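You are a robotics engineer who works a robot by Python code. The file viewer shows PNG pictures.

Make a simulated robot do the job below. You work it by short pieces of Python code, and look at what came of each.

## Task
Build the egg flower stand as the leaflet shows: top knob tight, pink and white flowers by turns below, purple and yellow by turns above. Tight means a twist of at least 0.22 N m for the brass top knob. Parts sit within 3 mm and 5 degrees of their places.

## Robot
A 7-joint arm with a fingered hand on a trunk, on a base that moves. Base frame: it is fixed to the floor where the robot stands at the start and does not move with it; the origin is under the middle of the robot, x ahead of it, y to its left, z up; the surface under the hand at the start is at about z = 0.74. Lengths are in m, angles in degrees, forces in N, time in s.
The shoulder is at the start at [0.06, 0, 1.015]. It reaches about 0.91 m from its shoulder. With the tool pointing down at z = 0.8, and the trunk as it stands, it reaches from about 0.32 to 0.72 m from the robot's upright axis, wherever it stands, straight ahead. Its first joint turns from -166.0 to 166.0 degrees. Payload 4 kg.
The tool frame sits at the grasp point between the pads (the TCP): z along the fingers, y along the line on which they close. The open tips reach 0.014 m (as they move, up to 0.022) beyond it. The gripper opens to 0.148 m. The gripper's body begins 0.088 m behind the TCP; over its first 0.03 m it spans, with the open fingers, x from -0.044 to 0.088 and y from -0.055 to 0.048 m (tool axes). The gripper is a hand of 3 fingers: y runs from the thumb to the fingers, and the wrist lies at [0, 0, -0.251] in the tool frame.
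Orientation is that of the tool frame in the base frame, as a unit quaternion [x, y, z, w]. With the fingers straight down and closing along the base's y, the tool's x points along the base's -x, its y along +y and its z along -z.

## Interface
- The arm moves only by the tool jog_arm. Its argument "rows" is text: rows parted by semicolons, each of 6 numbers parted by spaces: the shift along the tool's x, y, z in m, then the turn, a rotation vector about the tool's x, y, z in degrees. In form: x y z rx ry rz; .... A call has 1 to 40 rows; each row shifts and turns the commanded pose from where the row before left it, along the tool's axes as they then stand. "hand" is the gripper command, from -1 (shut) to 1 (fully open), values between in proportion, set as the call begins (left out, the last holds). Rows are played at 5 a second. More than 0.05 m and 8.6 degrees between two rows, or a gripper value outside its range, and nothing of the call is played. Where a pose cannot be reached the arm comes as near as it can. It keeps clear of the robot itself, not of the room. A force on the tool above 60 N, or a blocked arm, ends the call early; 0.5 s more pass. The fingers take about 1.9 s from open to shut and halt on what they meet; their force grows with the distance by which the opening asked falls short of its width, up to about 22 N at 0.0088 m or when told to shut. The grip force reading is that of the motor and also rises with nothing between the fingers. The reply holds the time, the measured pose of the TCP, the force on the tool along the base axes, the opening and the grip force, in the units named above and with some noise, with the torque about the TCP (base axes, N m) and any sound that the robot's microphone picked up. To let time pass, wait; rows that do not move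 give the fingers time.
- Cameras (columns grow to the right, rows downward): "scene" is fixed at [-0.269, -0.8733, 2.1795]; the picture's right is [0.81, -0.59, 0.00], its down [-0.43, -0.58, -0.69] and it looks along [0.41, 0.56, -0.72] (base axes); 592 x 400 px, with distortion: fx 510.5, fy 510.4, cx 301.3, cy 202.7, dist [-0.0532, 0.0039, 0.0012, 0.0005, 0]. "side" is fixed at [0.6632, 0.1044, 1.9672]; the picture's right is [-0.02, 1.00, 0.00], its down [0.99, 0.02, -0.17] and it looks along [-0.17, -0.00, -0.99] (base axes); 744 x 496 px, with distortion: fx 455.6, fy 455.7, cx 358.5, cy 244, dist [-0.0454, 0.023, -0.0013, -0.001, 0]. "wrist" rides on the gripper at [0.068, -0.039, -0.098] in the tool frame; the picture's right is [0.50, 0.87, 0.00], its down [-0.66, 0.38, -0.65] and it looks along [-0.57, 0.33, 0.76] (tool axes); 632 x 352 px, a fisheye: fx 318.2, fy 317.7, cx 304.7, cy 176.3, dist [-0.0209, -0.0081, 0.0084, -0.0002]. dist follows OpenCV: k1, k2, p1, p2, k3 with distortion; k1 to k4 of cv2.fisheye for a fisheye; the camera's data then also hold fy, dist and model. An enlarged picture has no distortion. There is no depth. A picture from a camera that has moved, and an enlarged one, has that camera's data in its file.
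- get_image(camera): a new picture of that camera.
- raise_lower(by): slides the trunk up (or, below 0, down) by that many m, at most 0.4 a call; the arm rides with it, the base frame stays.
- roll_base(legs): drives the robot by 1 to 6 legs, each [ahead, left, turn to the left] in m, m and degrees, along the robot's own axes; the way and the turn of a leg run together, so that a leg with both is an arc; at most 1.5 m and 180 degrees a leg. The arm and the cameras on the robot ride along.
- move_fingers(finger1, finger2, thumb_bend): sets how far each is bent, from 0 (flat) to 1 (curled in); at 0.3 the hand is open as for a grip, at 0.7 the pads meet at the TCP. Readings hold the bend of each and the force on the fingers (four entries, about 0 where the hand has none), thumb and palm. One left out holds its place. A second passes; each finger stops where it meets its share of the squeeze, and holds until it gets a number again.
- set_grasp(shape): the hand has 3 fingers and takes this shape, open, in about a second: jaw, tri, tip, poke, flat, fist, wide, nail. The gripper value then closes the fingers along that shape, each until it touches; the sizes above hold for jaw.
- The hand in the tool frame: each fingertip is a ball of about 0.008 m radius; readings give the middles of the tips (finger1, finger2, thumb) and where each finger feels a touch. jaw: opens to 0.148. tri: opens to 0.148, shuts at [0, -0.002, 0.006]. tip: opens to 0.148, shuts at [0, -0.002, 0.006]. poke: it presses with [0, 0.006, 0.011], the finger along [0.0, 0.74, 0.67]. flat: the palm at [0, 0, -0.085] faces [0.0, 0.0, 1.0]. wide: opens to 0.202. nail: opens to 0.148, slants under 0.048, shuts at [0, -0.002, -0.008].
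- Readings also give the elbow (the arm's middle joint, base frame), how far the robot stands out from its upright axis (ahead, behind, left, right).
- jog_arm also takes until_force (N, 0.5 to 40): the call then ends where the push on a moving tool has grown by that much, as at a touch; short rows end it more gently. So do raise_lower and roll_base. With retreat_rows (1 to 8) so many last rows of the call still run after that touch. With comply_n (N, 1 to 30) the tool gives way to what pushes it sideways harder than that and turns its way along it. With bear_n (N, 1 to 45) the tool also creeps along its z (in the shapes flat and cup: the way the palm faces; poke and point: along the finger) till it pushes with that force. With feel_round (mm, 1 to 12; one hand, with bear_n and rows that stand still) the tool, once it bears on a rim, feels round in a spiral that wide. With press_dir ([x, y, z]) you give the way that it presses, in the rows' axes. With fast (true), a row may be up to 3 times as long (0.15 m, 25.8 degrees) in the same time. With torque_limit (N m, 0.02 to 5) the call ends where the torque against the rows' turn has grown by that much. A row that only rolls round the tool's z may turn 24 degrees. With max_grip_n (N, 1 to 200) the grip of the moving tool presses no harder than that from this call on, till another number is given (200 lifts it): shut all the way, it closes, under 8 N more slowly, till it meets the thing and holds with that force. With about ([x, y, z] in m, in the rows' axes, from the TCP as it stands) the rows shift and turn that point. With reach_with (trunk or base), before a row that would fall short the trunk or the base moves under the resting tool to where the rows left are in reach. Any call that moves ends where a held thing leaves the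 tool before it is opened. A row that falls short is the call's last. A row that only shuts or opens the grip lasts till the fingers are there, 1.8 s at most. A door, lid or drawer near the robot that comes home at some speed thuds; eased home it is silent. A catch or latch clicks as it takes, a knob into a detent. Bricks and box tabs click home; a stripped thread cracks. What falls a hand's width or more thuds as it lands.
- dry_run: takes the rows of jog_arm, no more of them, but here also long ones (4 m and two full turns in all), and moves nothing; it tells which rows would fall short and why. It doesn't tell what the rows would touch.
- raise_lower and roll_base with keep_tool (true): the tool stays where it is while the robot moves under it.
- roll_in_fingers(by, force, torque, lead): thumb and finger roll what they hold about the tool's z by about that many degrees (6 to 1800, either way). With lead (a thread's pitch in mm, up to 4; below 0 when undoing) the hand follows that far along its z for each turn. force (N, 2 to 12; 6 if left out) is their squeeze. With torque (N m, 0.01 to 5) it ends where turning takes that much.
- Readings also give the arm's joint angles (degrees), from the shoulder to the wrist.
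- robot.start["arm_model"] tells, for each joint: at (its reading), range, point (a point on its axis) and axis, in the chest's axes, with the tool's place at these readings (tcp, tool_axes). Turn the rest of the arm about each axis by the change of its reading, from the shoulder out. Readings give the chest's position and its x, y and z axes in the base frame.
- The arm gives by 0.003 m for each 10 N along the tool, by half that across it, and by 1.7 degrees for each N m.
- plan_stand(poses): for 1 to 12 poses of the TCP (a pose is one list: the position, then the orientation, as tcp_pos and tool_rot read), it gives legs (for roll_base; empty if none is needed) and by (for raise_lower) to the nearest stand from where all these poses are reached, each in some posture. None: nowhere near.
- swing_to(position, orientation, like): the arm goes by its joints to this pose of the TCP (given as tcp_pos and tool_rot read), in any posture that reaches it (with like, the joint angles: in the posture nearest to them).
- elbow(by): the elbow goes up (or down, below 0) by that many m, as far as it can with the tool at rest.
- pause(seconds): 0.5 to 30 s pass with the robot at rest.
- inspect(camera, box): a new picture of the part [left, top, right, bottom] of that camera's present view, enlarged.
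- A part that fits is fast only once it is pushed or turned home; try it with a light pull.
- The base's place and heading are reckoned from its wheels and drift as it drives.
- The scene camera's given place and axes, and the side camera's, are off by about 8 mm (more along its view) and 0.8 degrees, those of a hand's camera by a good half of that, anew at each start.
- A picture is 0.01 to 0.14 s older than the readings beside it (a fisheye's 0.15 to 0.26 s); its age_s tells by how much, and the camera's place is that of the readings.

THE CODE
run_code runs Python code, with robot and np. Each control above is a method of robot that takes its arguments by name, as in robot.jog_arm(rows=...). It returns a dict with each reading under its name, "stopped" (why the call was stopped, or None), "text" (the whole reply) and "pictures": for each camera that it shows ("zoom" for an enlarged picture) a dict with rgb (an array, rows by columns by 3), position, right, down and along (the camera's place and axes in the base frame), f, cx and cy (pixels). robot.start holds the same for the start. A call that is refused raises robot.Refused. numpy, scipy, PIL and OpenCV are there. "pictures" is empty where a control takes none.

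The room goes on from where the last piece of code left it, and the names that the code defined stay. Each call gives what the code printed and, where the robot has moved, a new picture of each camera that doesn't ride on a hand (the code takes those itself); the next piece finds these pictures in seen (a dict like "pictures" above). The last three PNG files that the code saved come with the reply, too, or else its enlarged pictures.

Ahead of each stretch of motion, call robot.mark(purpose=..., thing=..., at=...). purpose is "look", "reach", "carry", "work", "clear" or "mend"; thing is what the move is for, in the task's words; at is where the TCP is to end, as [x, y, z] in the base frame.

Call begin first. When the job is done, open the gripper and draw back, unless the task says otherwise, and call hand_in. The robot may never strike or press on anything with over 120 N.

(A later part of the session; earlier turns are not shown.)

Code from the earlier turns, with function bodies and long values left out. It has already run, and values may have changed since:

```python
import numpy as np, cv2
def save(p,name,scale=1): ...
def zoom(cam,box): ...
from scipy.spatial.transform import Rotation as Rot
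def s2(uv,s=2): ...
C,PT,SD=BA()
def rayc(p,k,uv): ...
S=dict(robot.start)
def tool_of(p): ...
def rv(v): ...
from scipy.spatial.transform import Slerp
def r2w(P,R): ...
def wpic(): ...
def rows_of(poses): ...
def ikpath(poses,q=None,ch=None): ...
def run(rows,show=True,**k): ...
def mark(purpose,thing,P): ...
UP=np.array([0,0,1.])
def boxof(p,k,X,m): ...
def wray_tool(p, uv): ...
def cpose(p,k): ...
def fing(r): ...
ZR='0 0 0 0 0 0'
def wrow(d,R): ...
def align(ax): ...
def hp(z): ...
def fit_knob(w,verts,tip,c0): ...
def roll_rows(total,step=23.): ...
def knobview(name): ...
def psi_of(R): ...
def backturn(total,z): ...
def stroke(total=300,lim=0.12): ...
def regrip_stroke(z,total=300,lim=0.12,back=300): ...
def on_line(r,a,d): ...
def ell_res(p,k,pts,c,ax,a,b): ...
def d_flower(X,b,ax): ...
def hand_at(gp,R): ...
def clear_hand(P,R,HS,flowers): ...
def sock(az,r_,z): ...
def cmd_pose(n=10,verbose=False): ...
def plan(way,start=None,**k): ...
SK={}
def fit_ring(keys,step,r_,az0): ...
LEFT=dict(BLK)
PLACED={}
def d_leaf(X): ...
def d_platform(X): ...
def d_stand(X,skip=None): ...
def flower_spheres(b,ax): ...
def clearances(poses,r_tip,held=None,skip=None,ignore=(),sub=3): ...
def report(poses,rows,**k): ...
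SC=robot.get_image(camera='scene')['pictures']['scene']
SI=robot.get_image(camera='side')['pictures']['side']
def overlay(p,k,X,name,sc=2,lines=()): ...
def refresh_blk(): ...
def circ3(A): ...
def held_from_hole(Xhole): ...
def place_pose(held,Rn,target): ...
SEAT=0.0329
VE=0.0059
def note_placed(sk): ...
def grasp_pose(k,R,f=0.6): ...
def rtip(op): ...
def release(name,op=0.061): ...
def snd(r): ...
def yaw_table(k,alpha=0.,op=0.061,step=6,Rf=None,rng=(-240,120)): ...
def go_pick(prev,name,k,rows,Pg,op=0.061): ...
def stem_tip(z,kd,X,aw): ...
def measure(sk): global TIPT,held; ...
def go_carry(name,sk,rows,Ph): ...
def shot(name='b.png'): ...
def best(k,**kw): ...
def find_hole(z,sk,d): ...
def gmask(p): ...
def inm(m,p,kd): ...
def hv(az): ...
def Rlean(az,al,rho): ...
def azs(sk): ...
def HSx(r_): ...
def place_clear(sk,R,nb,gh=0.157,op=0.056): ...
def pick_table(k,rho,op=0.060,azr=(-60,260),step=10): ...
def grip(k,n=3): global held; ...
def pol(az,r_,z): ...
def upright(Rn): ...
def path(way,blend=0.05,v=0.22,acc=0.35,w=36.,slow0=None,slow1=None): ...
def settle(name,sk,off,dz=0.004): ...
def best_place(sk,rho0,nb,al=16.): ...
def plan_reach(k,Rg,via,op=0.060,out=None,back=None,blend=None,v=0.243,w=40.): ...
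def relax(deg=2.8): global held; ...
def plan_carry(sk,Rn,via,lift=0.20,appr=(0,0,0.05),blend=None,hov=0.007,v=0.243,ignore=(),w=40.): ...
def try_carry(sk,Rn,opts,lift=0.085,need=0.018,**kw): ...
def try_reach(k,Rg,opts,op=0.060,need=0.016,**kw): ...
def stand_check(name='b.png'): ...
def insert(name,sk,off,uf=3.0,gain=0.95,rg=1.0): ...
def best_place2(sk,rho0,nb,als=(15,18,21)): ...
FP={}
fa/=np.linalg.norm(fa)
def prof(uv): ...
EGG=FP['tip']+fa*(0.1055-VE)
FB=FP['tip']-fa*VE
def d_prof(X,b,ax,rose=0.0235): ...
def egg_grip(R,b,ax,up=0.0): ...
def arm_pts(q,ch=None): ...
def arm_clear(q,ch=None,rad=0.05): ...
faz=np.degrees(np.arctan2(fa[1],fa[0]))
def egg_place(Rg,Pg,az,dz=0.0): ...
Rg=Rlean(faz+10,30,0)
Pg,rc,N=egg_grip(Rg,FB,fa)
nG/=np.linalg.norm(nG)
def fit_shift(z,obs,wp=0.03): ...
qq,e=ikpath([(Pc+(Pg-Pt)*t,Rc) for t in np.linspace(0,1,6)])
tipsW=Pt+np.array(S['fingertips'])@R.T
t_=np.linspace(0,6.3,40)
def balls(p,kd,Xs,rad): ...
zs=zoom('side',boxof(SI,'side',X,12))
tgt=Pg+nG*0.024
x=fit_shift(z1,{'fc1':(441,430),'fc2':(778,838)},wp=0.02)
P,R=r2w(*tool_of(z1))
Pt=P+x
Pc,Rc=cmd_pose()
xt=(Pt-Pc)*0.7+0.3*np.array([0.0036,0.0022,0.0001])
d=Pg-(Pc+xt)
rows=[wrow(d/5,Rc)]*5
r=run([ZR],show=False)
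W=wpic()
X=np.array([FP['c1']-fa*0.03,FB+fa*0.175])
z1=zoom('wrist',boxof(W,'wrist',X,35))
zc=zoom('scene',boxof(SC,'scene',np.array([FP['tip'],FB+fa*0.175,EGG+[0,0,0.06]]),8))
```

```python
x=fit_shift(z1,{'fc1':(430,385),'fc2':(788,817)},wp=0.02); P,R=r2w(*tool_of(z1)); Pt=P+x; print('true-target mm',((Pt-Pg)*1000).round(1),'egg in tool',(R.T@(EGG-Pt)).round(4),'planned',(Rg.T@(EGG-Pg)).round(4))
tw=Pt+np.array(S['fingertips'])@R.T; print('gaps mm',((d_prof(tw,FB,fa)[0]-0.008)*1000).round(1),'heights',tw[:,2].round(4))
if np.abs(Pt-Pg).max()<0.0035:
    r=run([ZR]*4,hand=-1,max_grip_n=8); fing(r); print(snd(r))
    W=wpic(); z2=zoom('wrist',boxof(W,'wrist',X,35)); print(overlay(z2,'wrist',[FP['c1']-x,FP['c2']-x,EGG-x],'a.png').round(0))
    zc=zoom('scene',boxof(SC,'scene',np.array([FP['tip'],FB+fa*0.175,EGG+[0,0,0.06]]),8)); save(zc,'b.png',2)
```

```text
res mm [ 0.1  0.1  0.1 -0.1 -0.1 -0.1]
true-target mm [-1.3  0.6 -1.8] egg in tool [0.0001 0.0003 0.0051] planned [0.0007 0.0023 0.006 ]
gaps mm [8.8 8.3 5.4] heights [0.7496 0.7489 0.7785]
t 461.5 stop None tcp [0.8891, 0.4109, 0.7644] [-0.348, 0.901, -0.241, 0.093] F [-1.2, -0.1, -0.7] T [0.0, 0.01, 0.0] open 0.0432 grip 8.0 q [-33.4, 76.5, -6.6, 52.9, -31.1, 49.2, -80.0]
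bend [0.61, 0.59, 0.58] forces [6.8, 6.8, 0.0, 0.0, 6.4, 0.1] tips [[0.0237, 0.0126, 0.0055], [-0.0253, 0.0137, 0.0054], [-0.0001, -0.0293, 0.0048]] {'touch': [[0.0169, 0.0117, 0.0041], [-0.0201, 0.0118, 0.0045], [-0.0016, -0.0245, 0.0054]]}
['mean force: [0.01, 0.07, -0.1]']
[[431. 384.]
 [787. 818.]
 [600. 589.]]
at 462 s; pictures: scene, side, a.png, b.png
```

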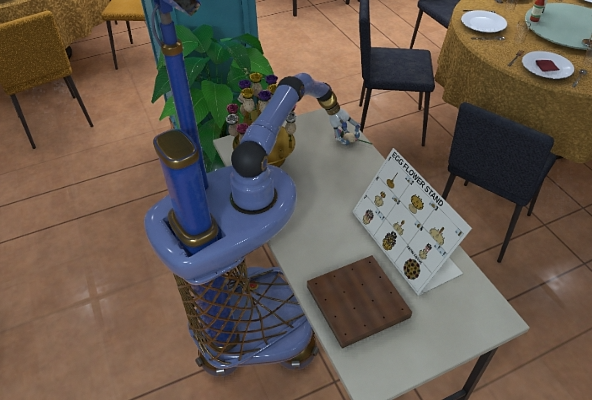

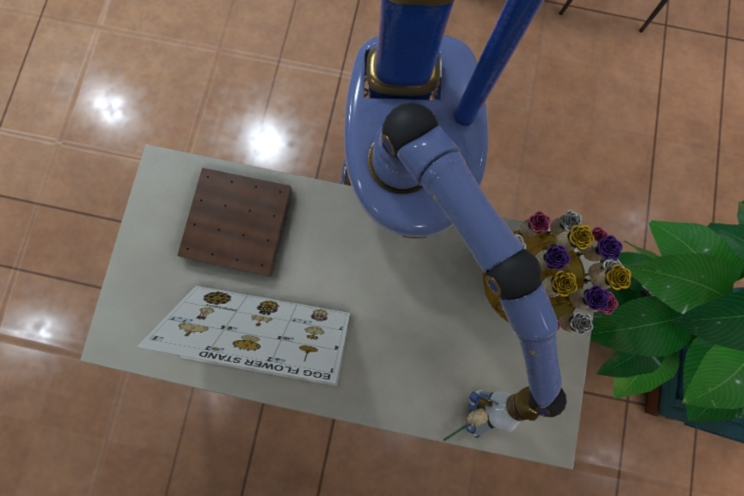

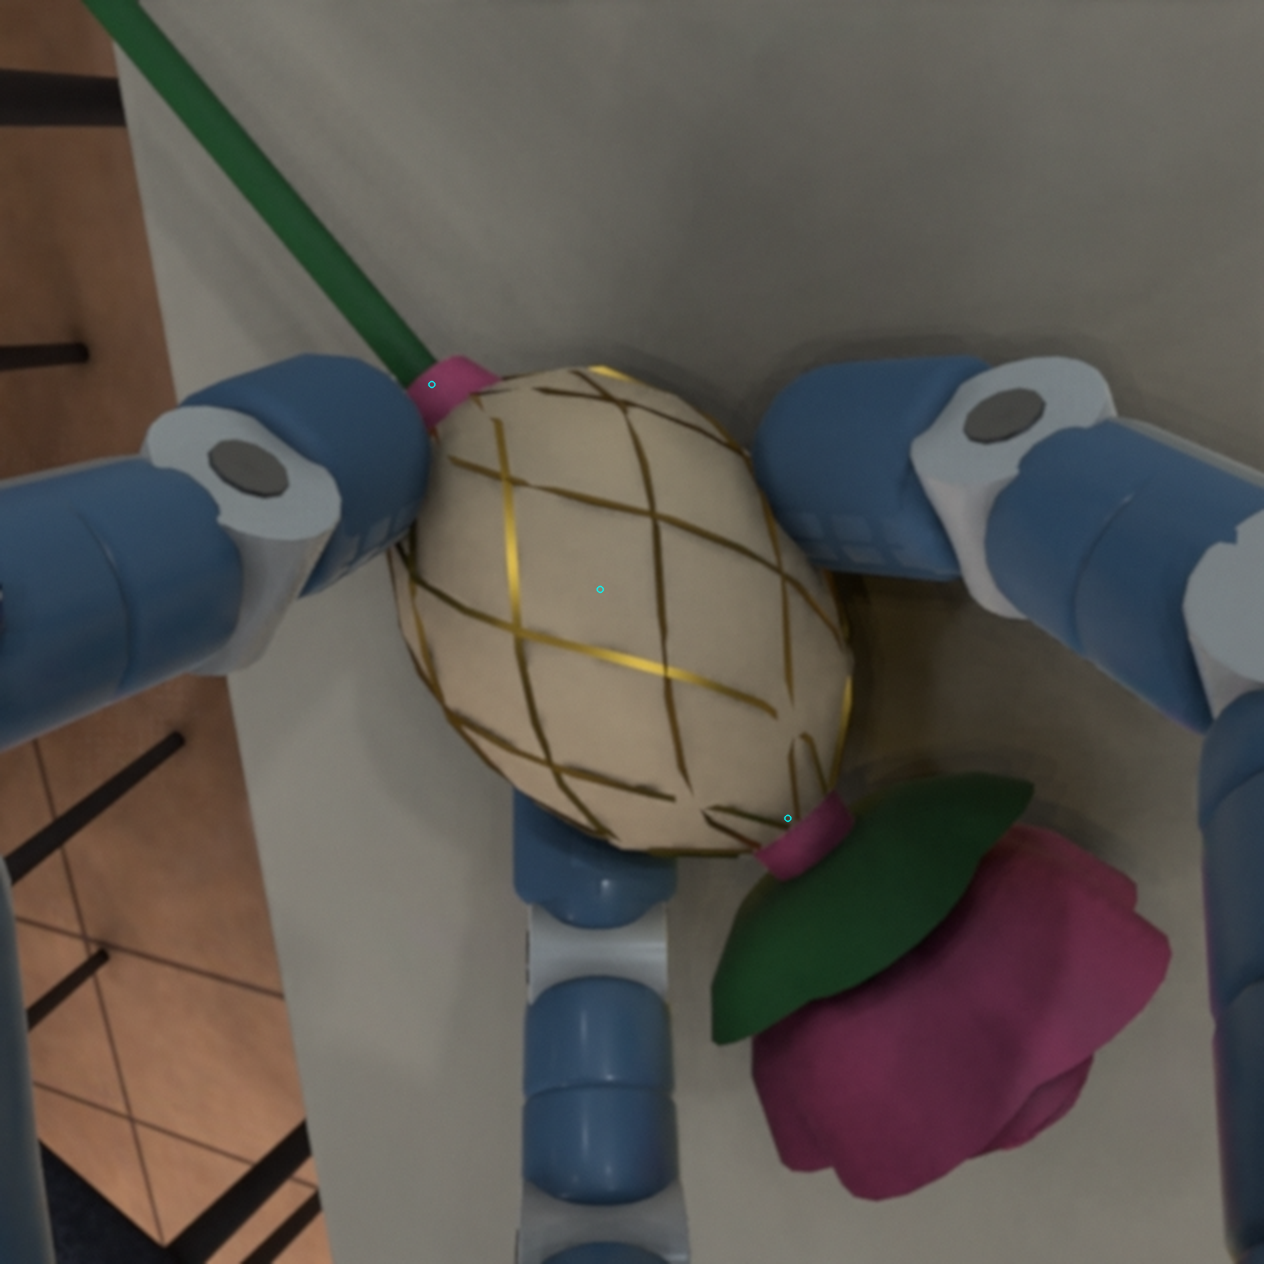

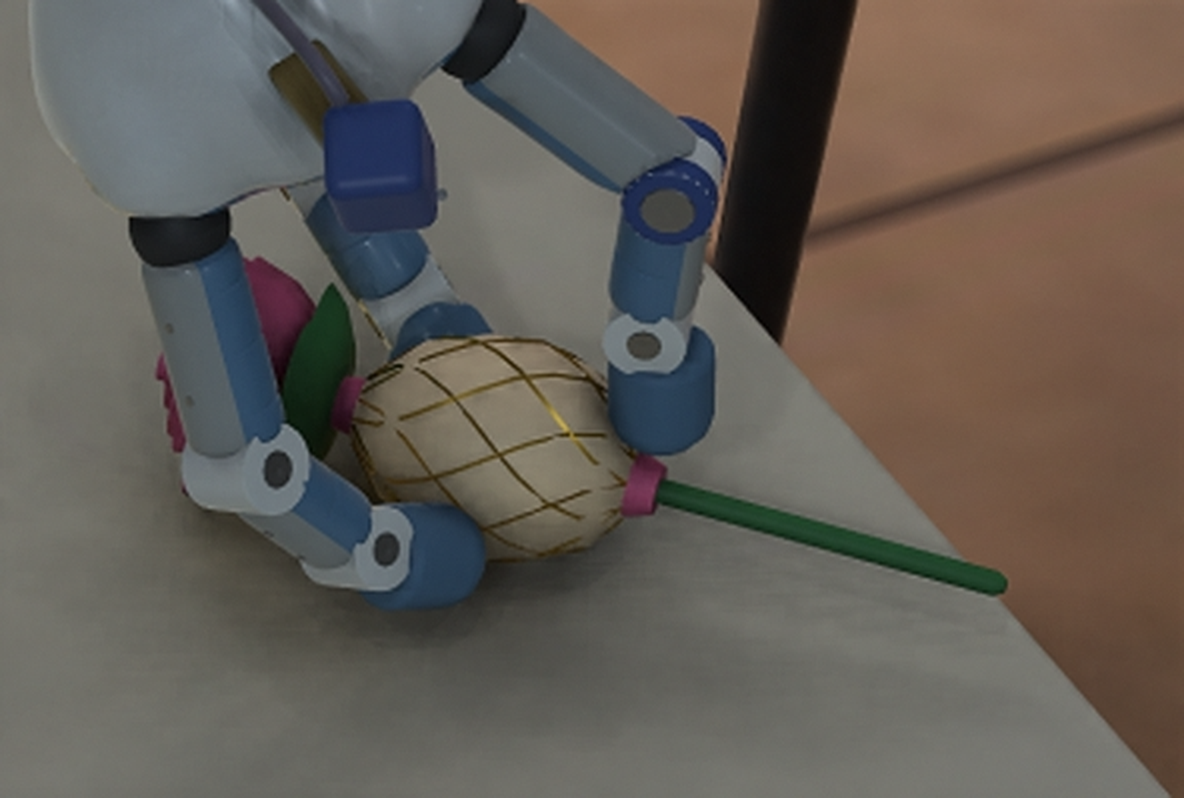

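```python
LEFT.pop('lying',None)
held=(R.T@(FB+fa*0.0025-Pt),R.T@fa); print(held)
def wray(z,uv): return wray_tool(z,s2(uv))
Z2=z2; P0,R0=cmd_pose()
Rv=Rlean(faz+10,4,-5); print(psi_of(Rv))
way=[(P0+[-0.002,-0.002,0.035],R0),(np.array([0.80,0.31,0.84]),Rv)]
poses,rows=plan(way,start=(P0,R0),blend=[0.02],v=0.12,acc=0.2,w=25,slow0=(0.01,0.03))
ok=report(poses,rows,r_tip=0.0283,held=held); q,e=ikpath(poses); print([round(float(arm_clear(x_)[0])*1000) for x_ in q])
print('tip z',[round(float((P_+R_@held[0])[2]),3) for P_,R_ in poses])
if ok:
    mark('mend','pink flower',poses[-1][0]); r=run(rows+[ZR]*2); fing(r); print(snd(r))
    W=wpic(); P,R=r2w(*tool_of(W)); X=np.array([P+R@(held[0]+held[1]*s_) for s_ in (VE,0.0768,0.137,0.175)])
    z3=zoom('wrist',boxof(W,'wrist',X,30)); print(overlay(z3,'wrist',X[:3],'a.png').round(0))
    zc=zoom('scene',boxof(SC,'scene',X,12)); print(overlay(zc,'scene',X[:3],'b.png').round(0))
```

```text
(array([ 0.01800117, -0.08501924,  0.06002572]), array([-0.17336363,  0.82816271, -0.53300241]))
127.32096686786734
{}
12 rows; every row is in reach
[35, 36, 38, 41, 53, 73, 97, 120, 143, 159, 169, 175, 178]
tip z [0.757, 0.761, 0.767, 0.778, 0.789, 0.79, 0.789, 0.788, 0.787, 0.786, 0.786, 0.786, 0.786]
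t 464.4 stop None tcp [0.7999, 0.3055, 0.8407] [-0.319, 0.947, -0.033, 0.014] F [-0.1, 0.4, -1.1] T [-0.03, 0.0, 0.03] open 0.0433 grip 7.9 q [-7.6, 50.3, 9.0, 88.3, -16.0, 41.0, -102.3]
bend [0.61, 0.59, 0.58] forces [7.4, 7.7, 0.1, 0.1, 5.6, 0.0] tips [[0.0213, 0.0131, 0.0048], [-0.0247, 0.0145, 0.0063], [-0.0001, -0.0293, 0.0048]] {'touch': [[0.017, 0.0112, 0.005], [-0.0198, 0.0125, 0.0052], [-0.0016, -0.0234, 0.005]]}
['mean force: [-0.5, -0.06, -0.97]']
[[180.  50.]
 [539. 487.]
 [853. 870.]]
[[848. 607.]
 [634. 434.]
 [451. 286.]]
at 464 s; pictures: scene, side, a.png, b.png
```

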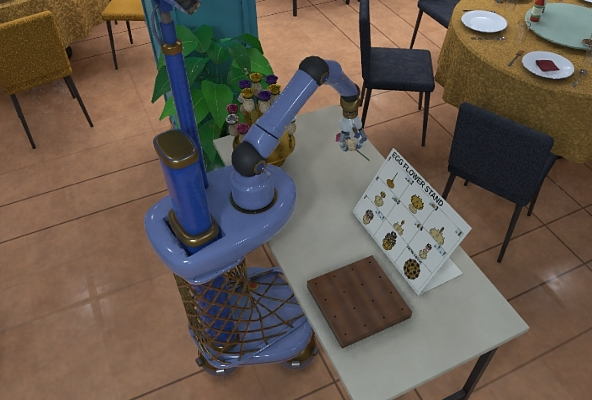

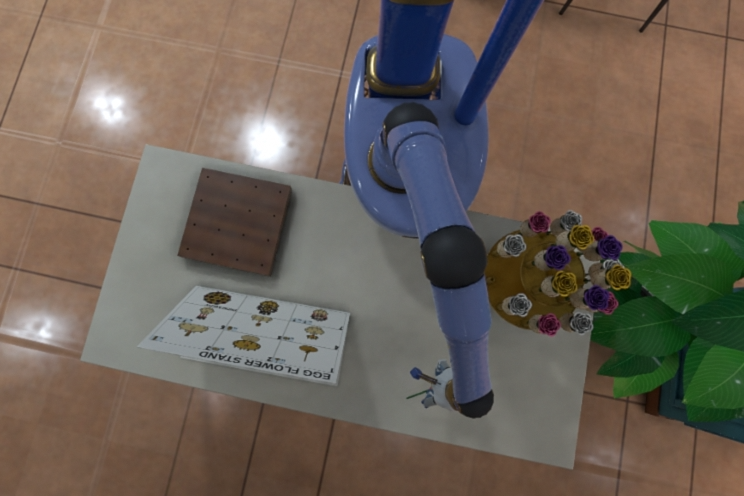

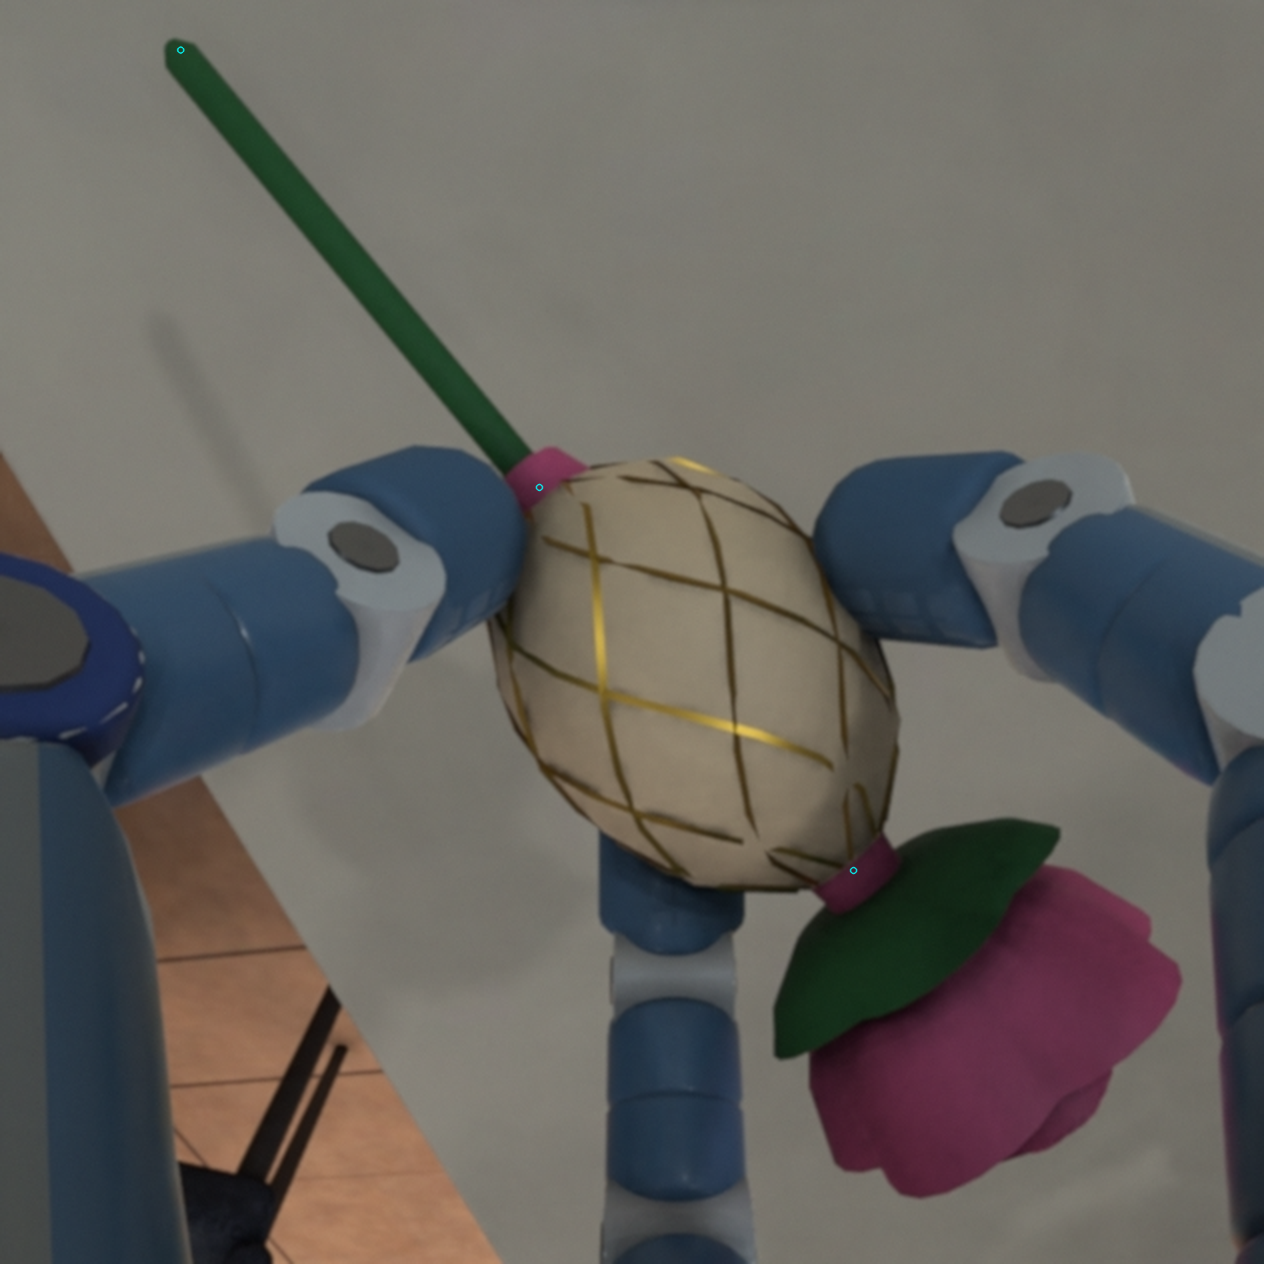

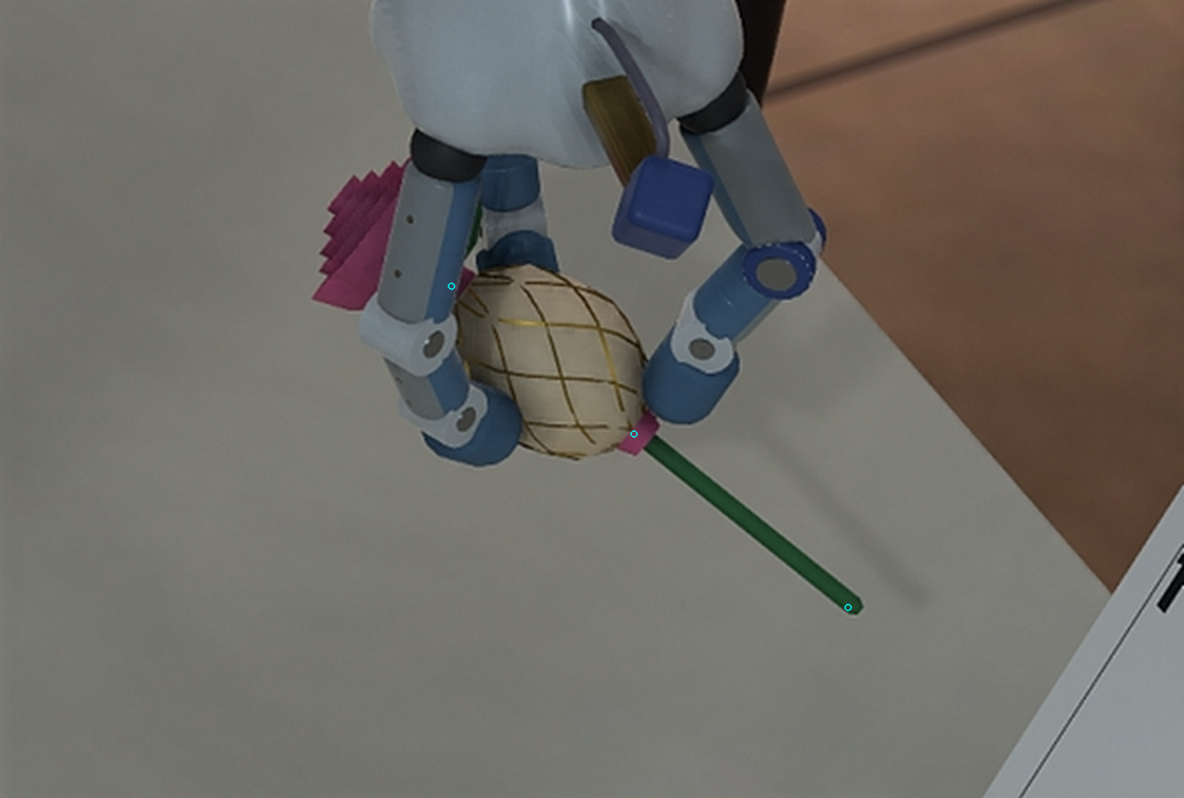

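```python
X=np.array([PLACED[k_][0]+PLACED[k_][1]*0.172 for k_ in ('L6','L8','U4','U5')]+[SK['L7']]); za=zoom('side',boxof(SI,'side',X,16)); overlay(za,'side',X,'b.png',sc=1)
def egg_pose(az,dz):
    P_,R_=cmdR; R_=align(R_@held[1])@R_; n=-R_[:,2]; R_=rv(UP*np.radians(az-np.degrees(np.arctan2(n[1],n[0]))))@R_
    return SK['L7']+[0.0007,-0.0005,dz]-R_@held[0],R_
cmdR=cmd_pose()
for az in (274,277,280,283,286):
    Pp,Rp=egg_pose(az,-SEAT-VE); Ph,Rh=egg_pose(az,0.007+0.0025-VE)
    c1=clearances([(Ph,Rp),(Pp,Rp)],0.028,held=held,skip='L7',sub=9); c0=clearances([(Ph+hv(az)*0.08+[0,0,0.015],Rp),(Ph,Rp)],0.028,held=held,skip='L7',sub=12)
    c2=clearances([(Pp,Rp),(Pp-Rp[:,2]*0.001,Rp),(Pp+hv(az)*0.06+[0,0,0.012],Rp)],0.0345,sub=12)
    f=lambda c:{a:float(b[0]) for a,b in list(c.items())[:4] if a!='stand' or b[2]=='hand'}
    print(az,'in',f(c0),'down',f(c1),'open/out',f(c2))
```

```text
274 in {'L6': 0.6, 'L8': 11.8, 'U4': 19.7} down {'L6': -0.3, 'L8': 5.6, 'U4': 21.5} open/out {'L6': 4.5, 'L8': 6.1, 'robot': 16.5, 'stand': 22.7}
277 in {'L6': 2.2, 'L8': 11.9, 'U4': 19.9} down {'L6': 1.5, 'L8': 4.8, 'U4': 21.7} open/out {'L8': 4.4, 'L6': 5.8, 'stand': 21.3, 'robot': 25.8}
280 in {'L6': 4.0, 'L8': 12.0, 'U4': 20.1} down {'L6': 3.4, 'L8': 3.4, 'U4': 21.9} open/out {'L8': 2.5, 'L6': 7.3, 'stand': 19.8}
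283 in {'L6': 5.9, 'L8': 12.1, 'U4': 20.4} down {'L8': 2.1, 'L6': 5.4, 'U4': 22.2} open/out {'L8': 0.8, 'L6': 8.7, 'stand': 18.4}
286 in {'L6': 7.3, 'L8': 12.2, 'U4': 20.5} down {'L8': 0.7, 'L6': 7.4, 'U4': 22.4} open/out {'L8': -0.8, 'L6': 9.6, 'stand': 17.0}
at 464 s; pictures: scene, side, b.png
```

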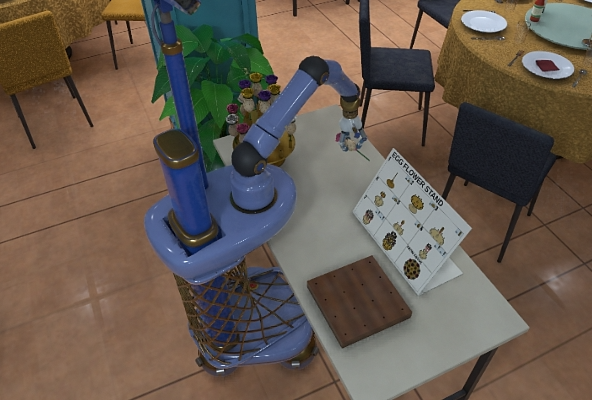

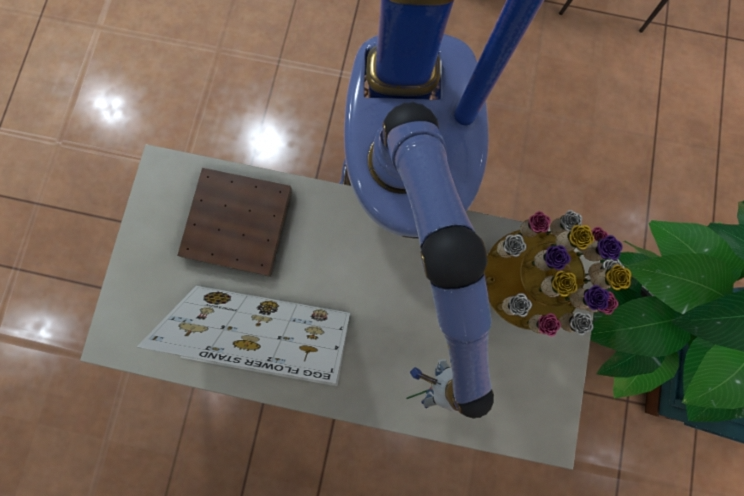

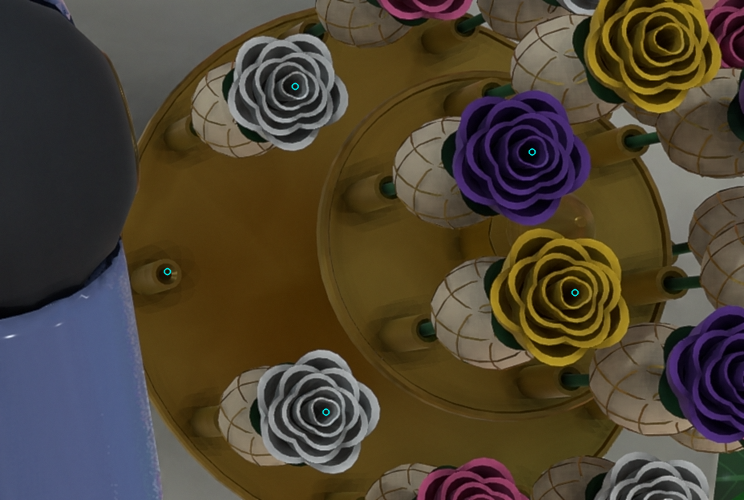

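```python
AZ=282; Ph,Rh=egg_pose(AZ,0.007+0.0025-VE); P0,R0=cmd_pose()
Rmid=Slerp([0,1],Rot.from_matrix([R0,Rh]))(0.62).as_matrix()
way=[(np.array([0.675,0.31,0.94]),Rmid),(Ph+hv(AZ)*0.085+[0.004,0,0.014],Rh),(Ph+hv(AZ)*0.03+[0,0,0.005],Rh)]
poses,rows=plan(way,start=(P0,R0),blend=[0.06,0.04],v=0.14,acc=0.2,w=26,slow1=(0.04,0.06))
ok=report(poses,rows,r_tip=0.028,held=held,skip='L7'); q,e=ikpath(poses); print(q[::3].round(0),e,[round(float(arm_clear(x_)[0])*1000) for x_ in q[::3]])
print('tip z',[round(float((P_+R_@held[0])[2]),3) for P_,R_ in poses])
print(robot.dry_run(rows=';'.join(rows_of(poses+[(Ph,Rh),egg_pose(278,-SEAT-VE-0.004)])))['text'][:200])
```

```text
{'L8': (23.4, 19, 'hand')}
19 rows; every row is in reach
[[  -7.   50.   10.   89.  -17.   41. -102.]
 [   1.   46.   17.   94.  -12.   41. -106.]
 [  20.   41.   31.  103.   -2.   42. -116.]
 [  41.   42.   49.  113.    4.   45. -121.]
 [  60.   52.   66.  124.    2.   43. -118.]
 [  66.   61.   72.  133.   -1.   36. -113.]
 [  62.   62.   73.  135.   -3.   30. -109.]] 0.00012812106402302001 [178, 198, 225, 225, 225, 225, 224]
tip z [0.786, 0.787, 0.79, 0.794, 0.8, 0.807, 0.814, 0.822, 0.83, 0.837, 0.845, 0.851, 0.858, 0.864, 0.866, 0.866, 0.865, 0.864, 0.862, 0.862]
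every row is in reach
fingertips at the last pose, as now bent (base frame): [[0.52, 0.432, 0.92], [0.564, 0.445, 0.928], [0.552, 0.417, 0.889]]
at 464 s; pictures: scene, side
```

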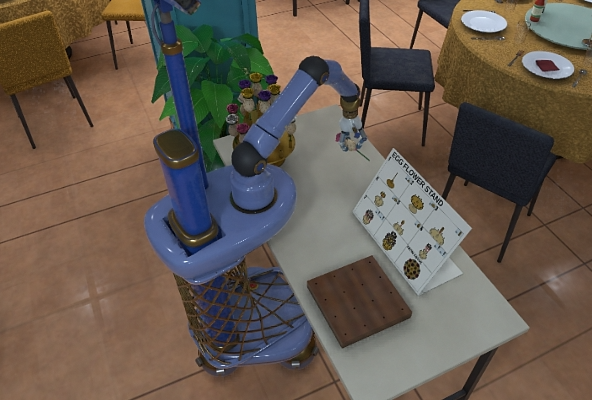

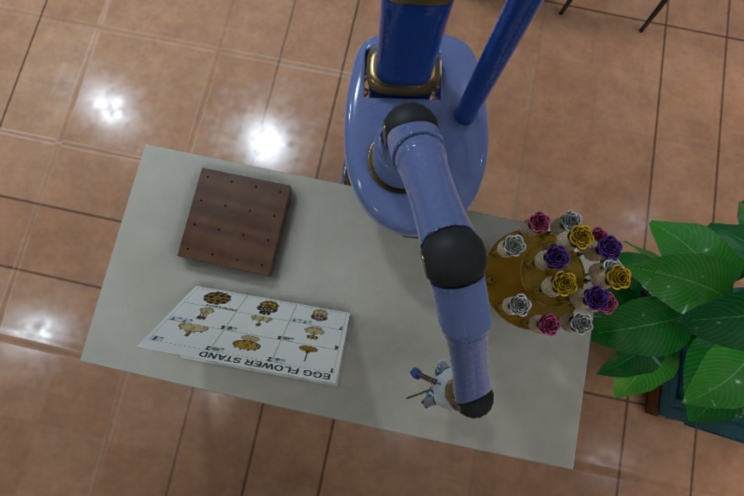

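```python
def look_L7():
    W=wpic(); P,R=r2w(*tool_of(W)); tip=P+R@(held[0]+held[1]*VE); save(W,'w.png',2)
    zw=zoom('wrist',boxof(W,'wrist',np.array([tip,SK['L7'],tip+UP*0.03]),20)); X=np.array([tip,SK['L7'],tip+UP*0.0709])
    zc=zoom('scene',boxof(SC,'scene',np.r_[X,[SK['L7']-[0,0,0.03],tip+UP*0.17]],10)); zs=zoom('side',boxof(SI,'side',np.r_[X,[tip+UP*0.17]],14))
    print('wrist',overlay(zw,'wrist',X,'a.png').round(0).tolist(),'scene',overlay(zc,'scene',X,'b.png').round(0).tolist(),'side',overlay(zs,'side',X,'c.png').round(0).tolist())
    return zw,zc,zs,P,R
if ok:
    mark('mend','pink flower',egg_pose(278,-SEAT-VE)[0]); r=run(rows+[ZR]*2); fing(r); print(snd(r))
    zw,zc,zs,P,R=look_L7()
```

```text
t 468.7 stop None tcp [0.5519, 0.3974, 0.966] [-0.181, 0.857, 0.483, -0.002] F [0.7, 0.5, -0.5] T [0.0, -0.01, -0.02] open 0.0432 grip 7.8 q [48.8, 42.9, 54.9, 135.2, 39.2, 37.3, -148.2]
bend [0.6, 0.59, 0.58] forces [7.0, 8.1, 0.0, 0.0, 5.6, 0.0] tips [[0.0226, 0.0136, 0.0054], [-0.0244, 0.0146, 0.0049], [-0.0001, -0.0293, 0.0048]] {'touch': [[0.0177, 0.0121, 0.0044], [-0.0187, 0.0135, 0.0053], [-0.0008, -0.0224, 0.0053]]}
['mean force: [-0.11, -0.12, -1.1]']
wrist [[372.0, 188.0], [746.0, 134.0], [1754.0, 1866.0]] scene [[628.0, 598.0], [558.0, 590.0], [620.0, 412.0]] side [[422.0, 603.0], [699.0, 550.0], [663.0, 524.0]]
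at 469 s; pictures: scene, side, a.png, b.png, c.png
```

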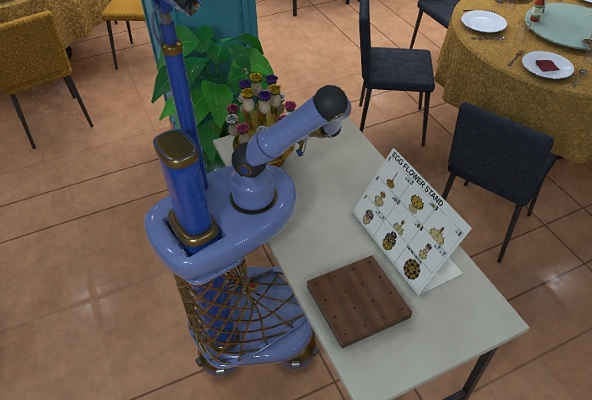

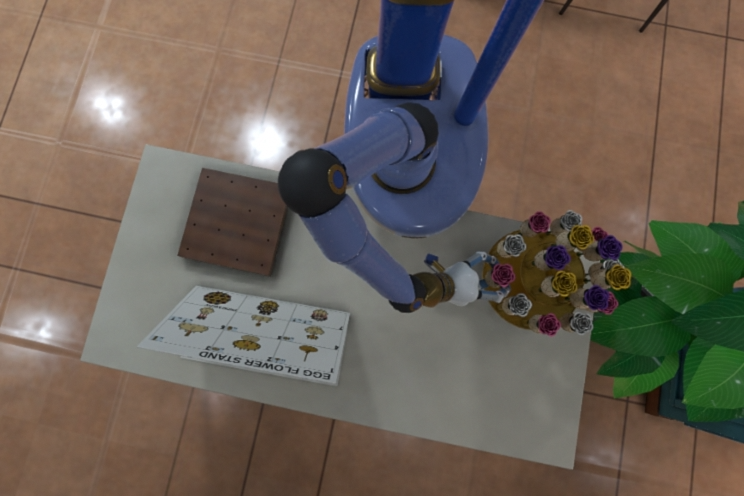

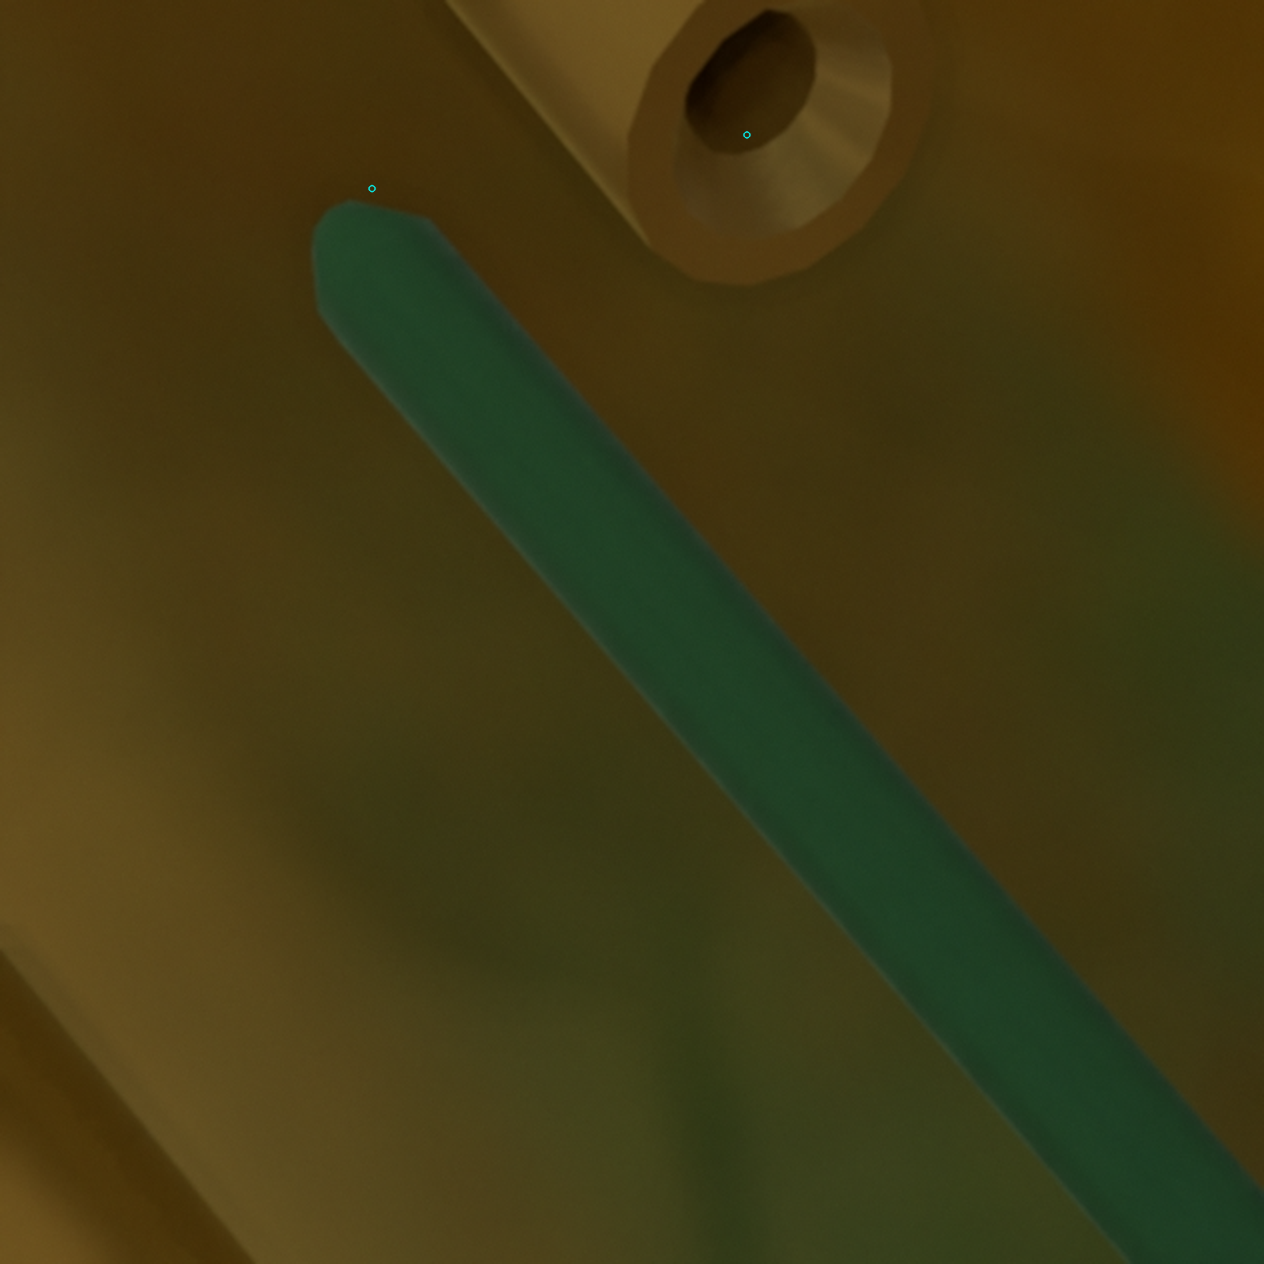

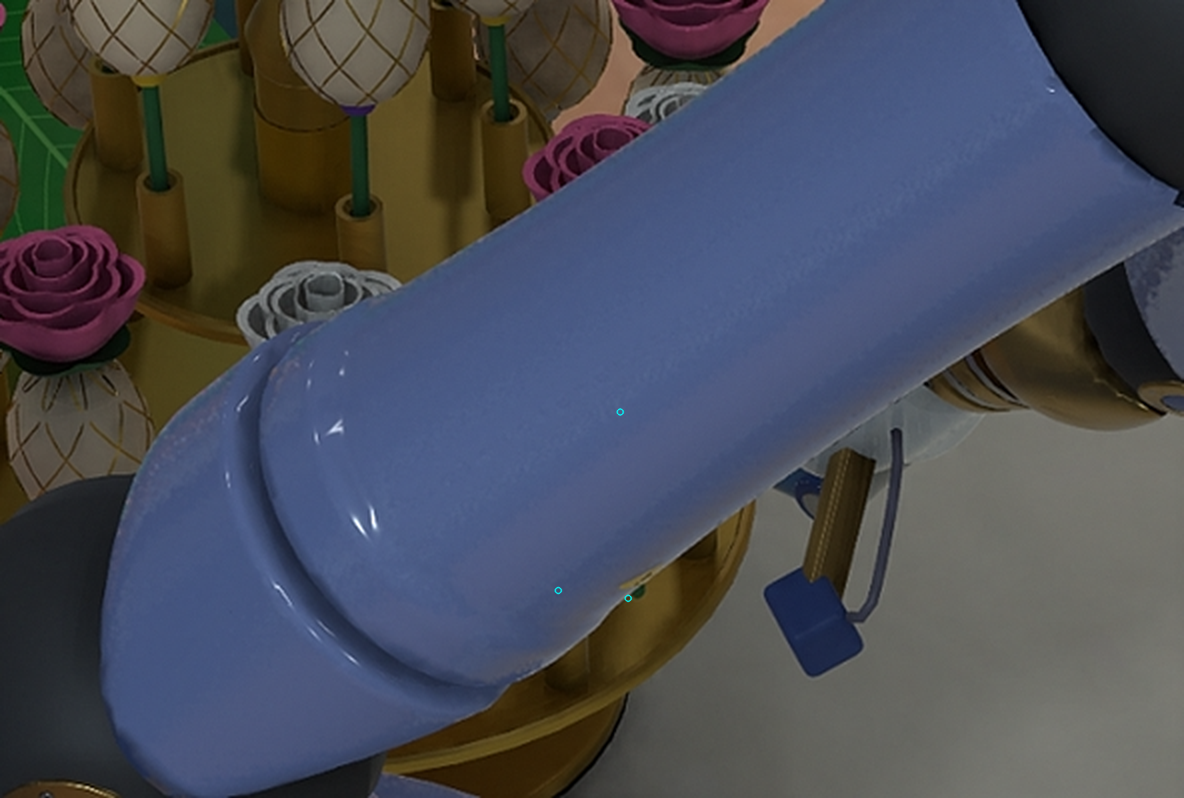

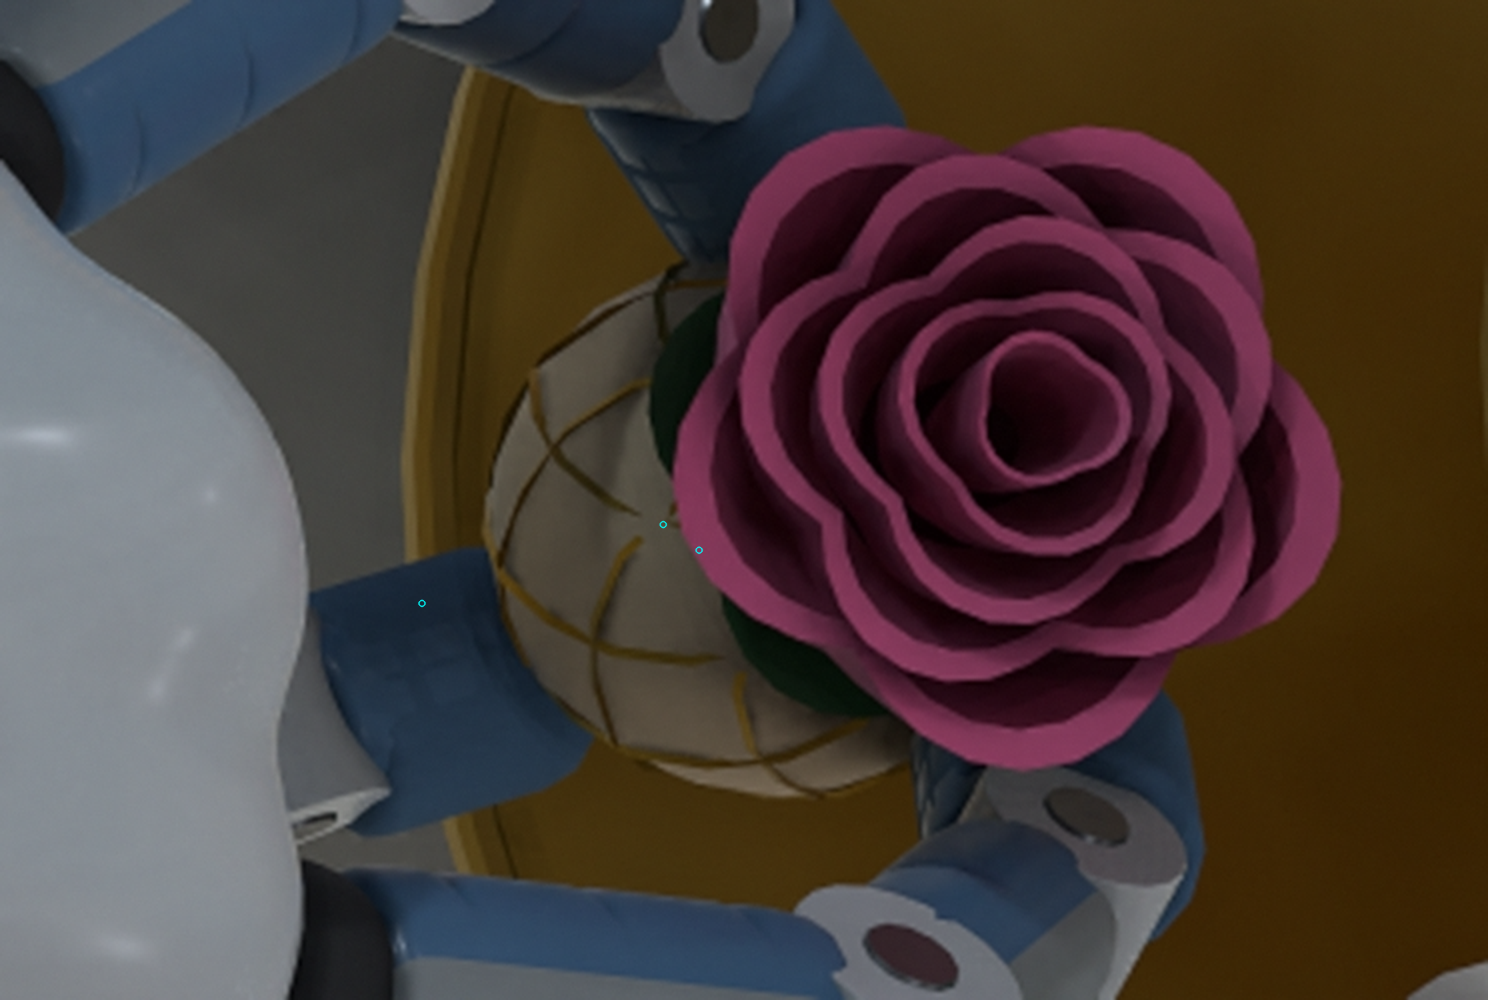

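```python
zw2=zoom('wrist',[140,0,420,260]); tip=P+R@(held[0]+held[1]*VE); aw=R@held[1]
X=np.array([tip,tip+aw*0.0709,tip+aw*0.1313,SK['L7'],SK['L8'],SK['L9'],SK['L6'],SK['U5'],SK['U4']]); print(overlay(zw2,'wrist',X,'a.png').round(0))
zc2=zoom('scene',boxof(SC,'scene',np.array([tip,SK['L7']-[0,0,0.034]]),5)); print(overlay(zc2,'scene',[tip,SK['L7']-[0,0,0.034]],'b.png').round(0))
save(wpic(),'w.png',2)
```

```text
[[ 247.  122.]
 [ 638.  599.]
 [ 982. 1019.]
 [ 353.  107.]
 [ 195.  482.]
 [ 277.  642.]
 [ 755. -236.]
 [ 821.  858.]
 [1060.  660.]]
[[667. 311.]
 [517. 489.]]
at 469 s; pictures: a.png, b.png, w.png
```

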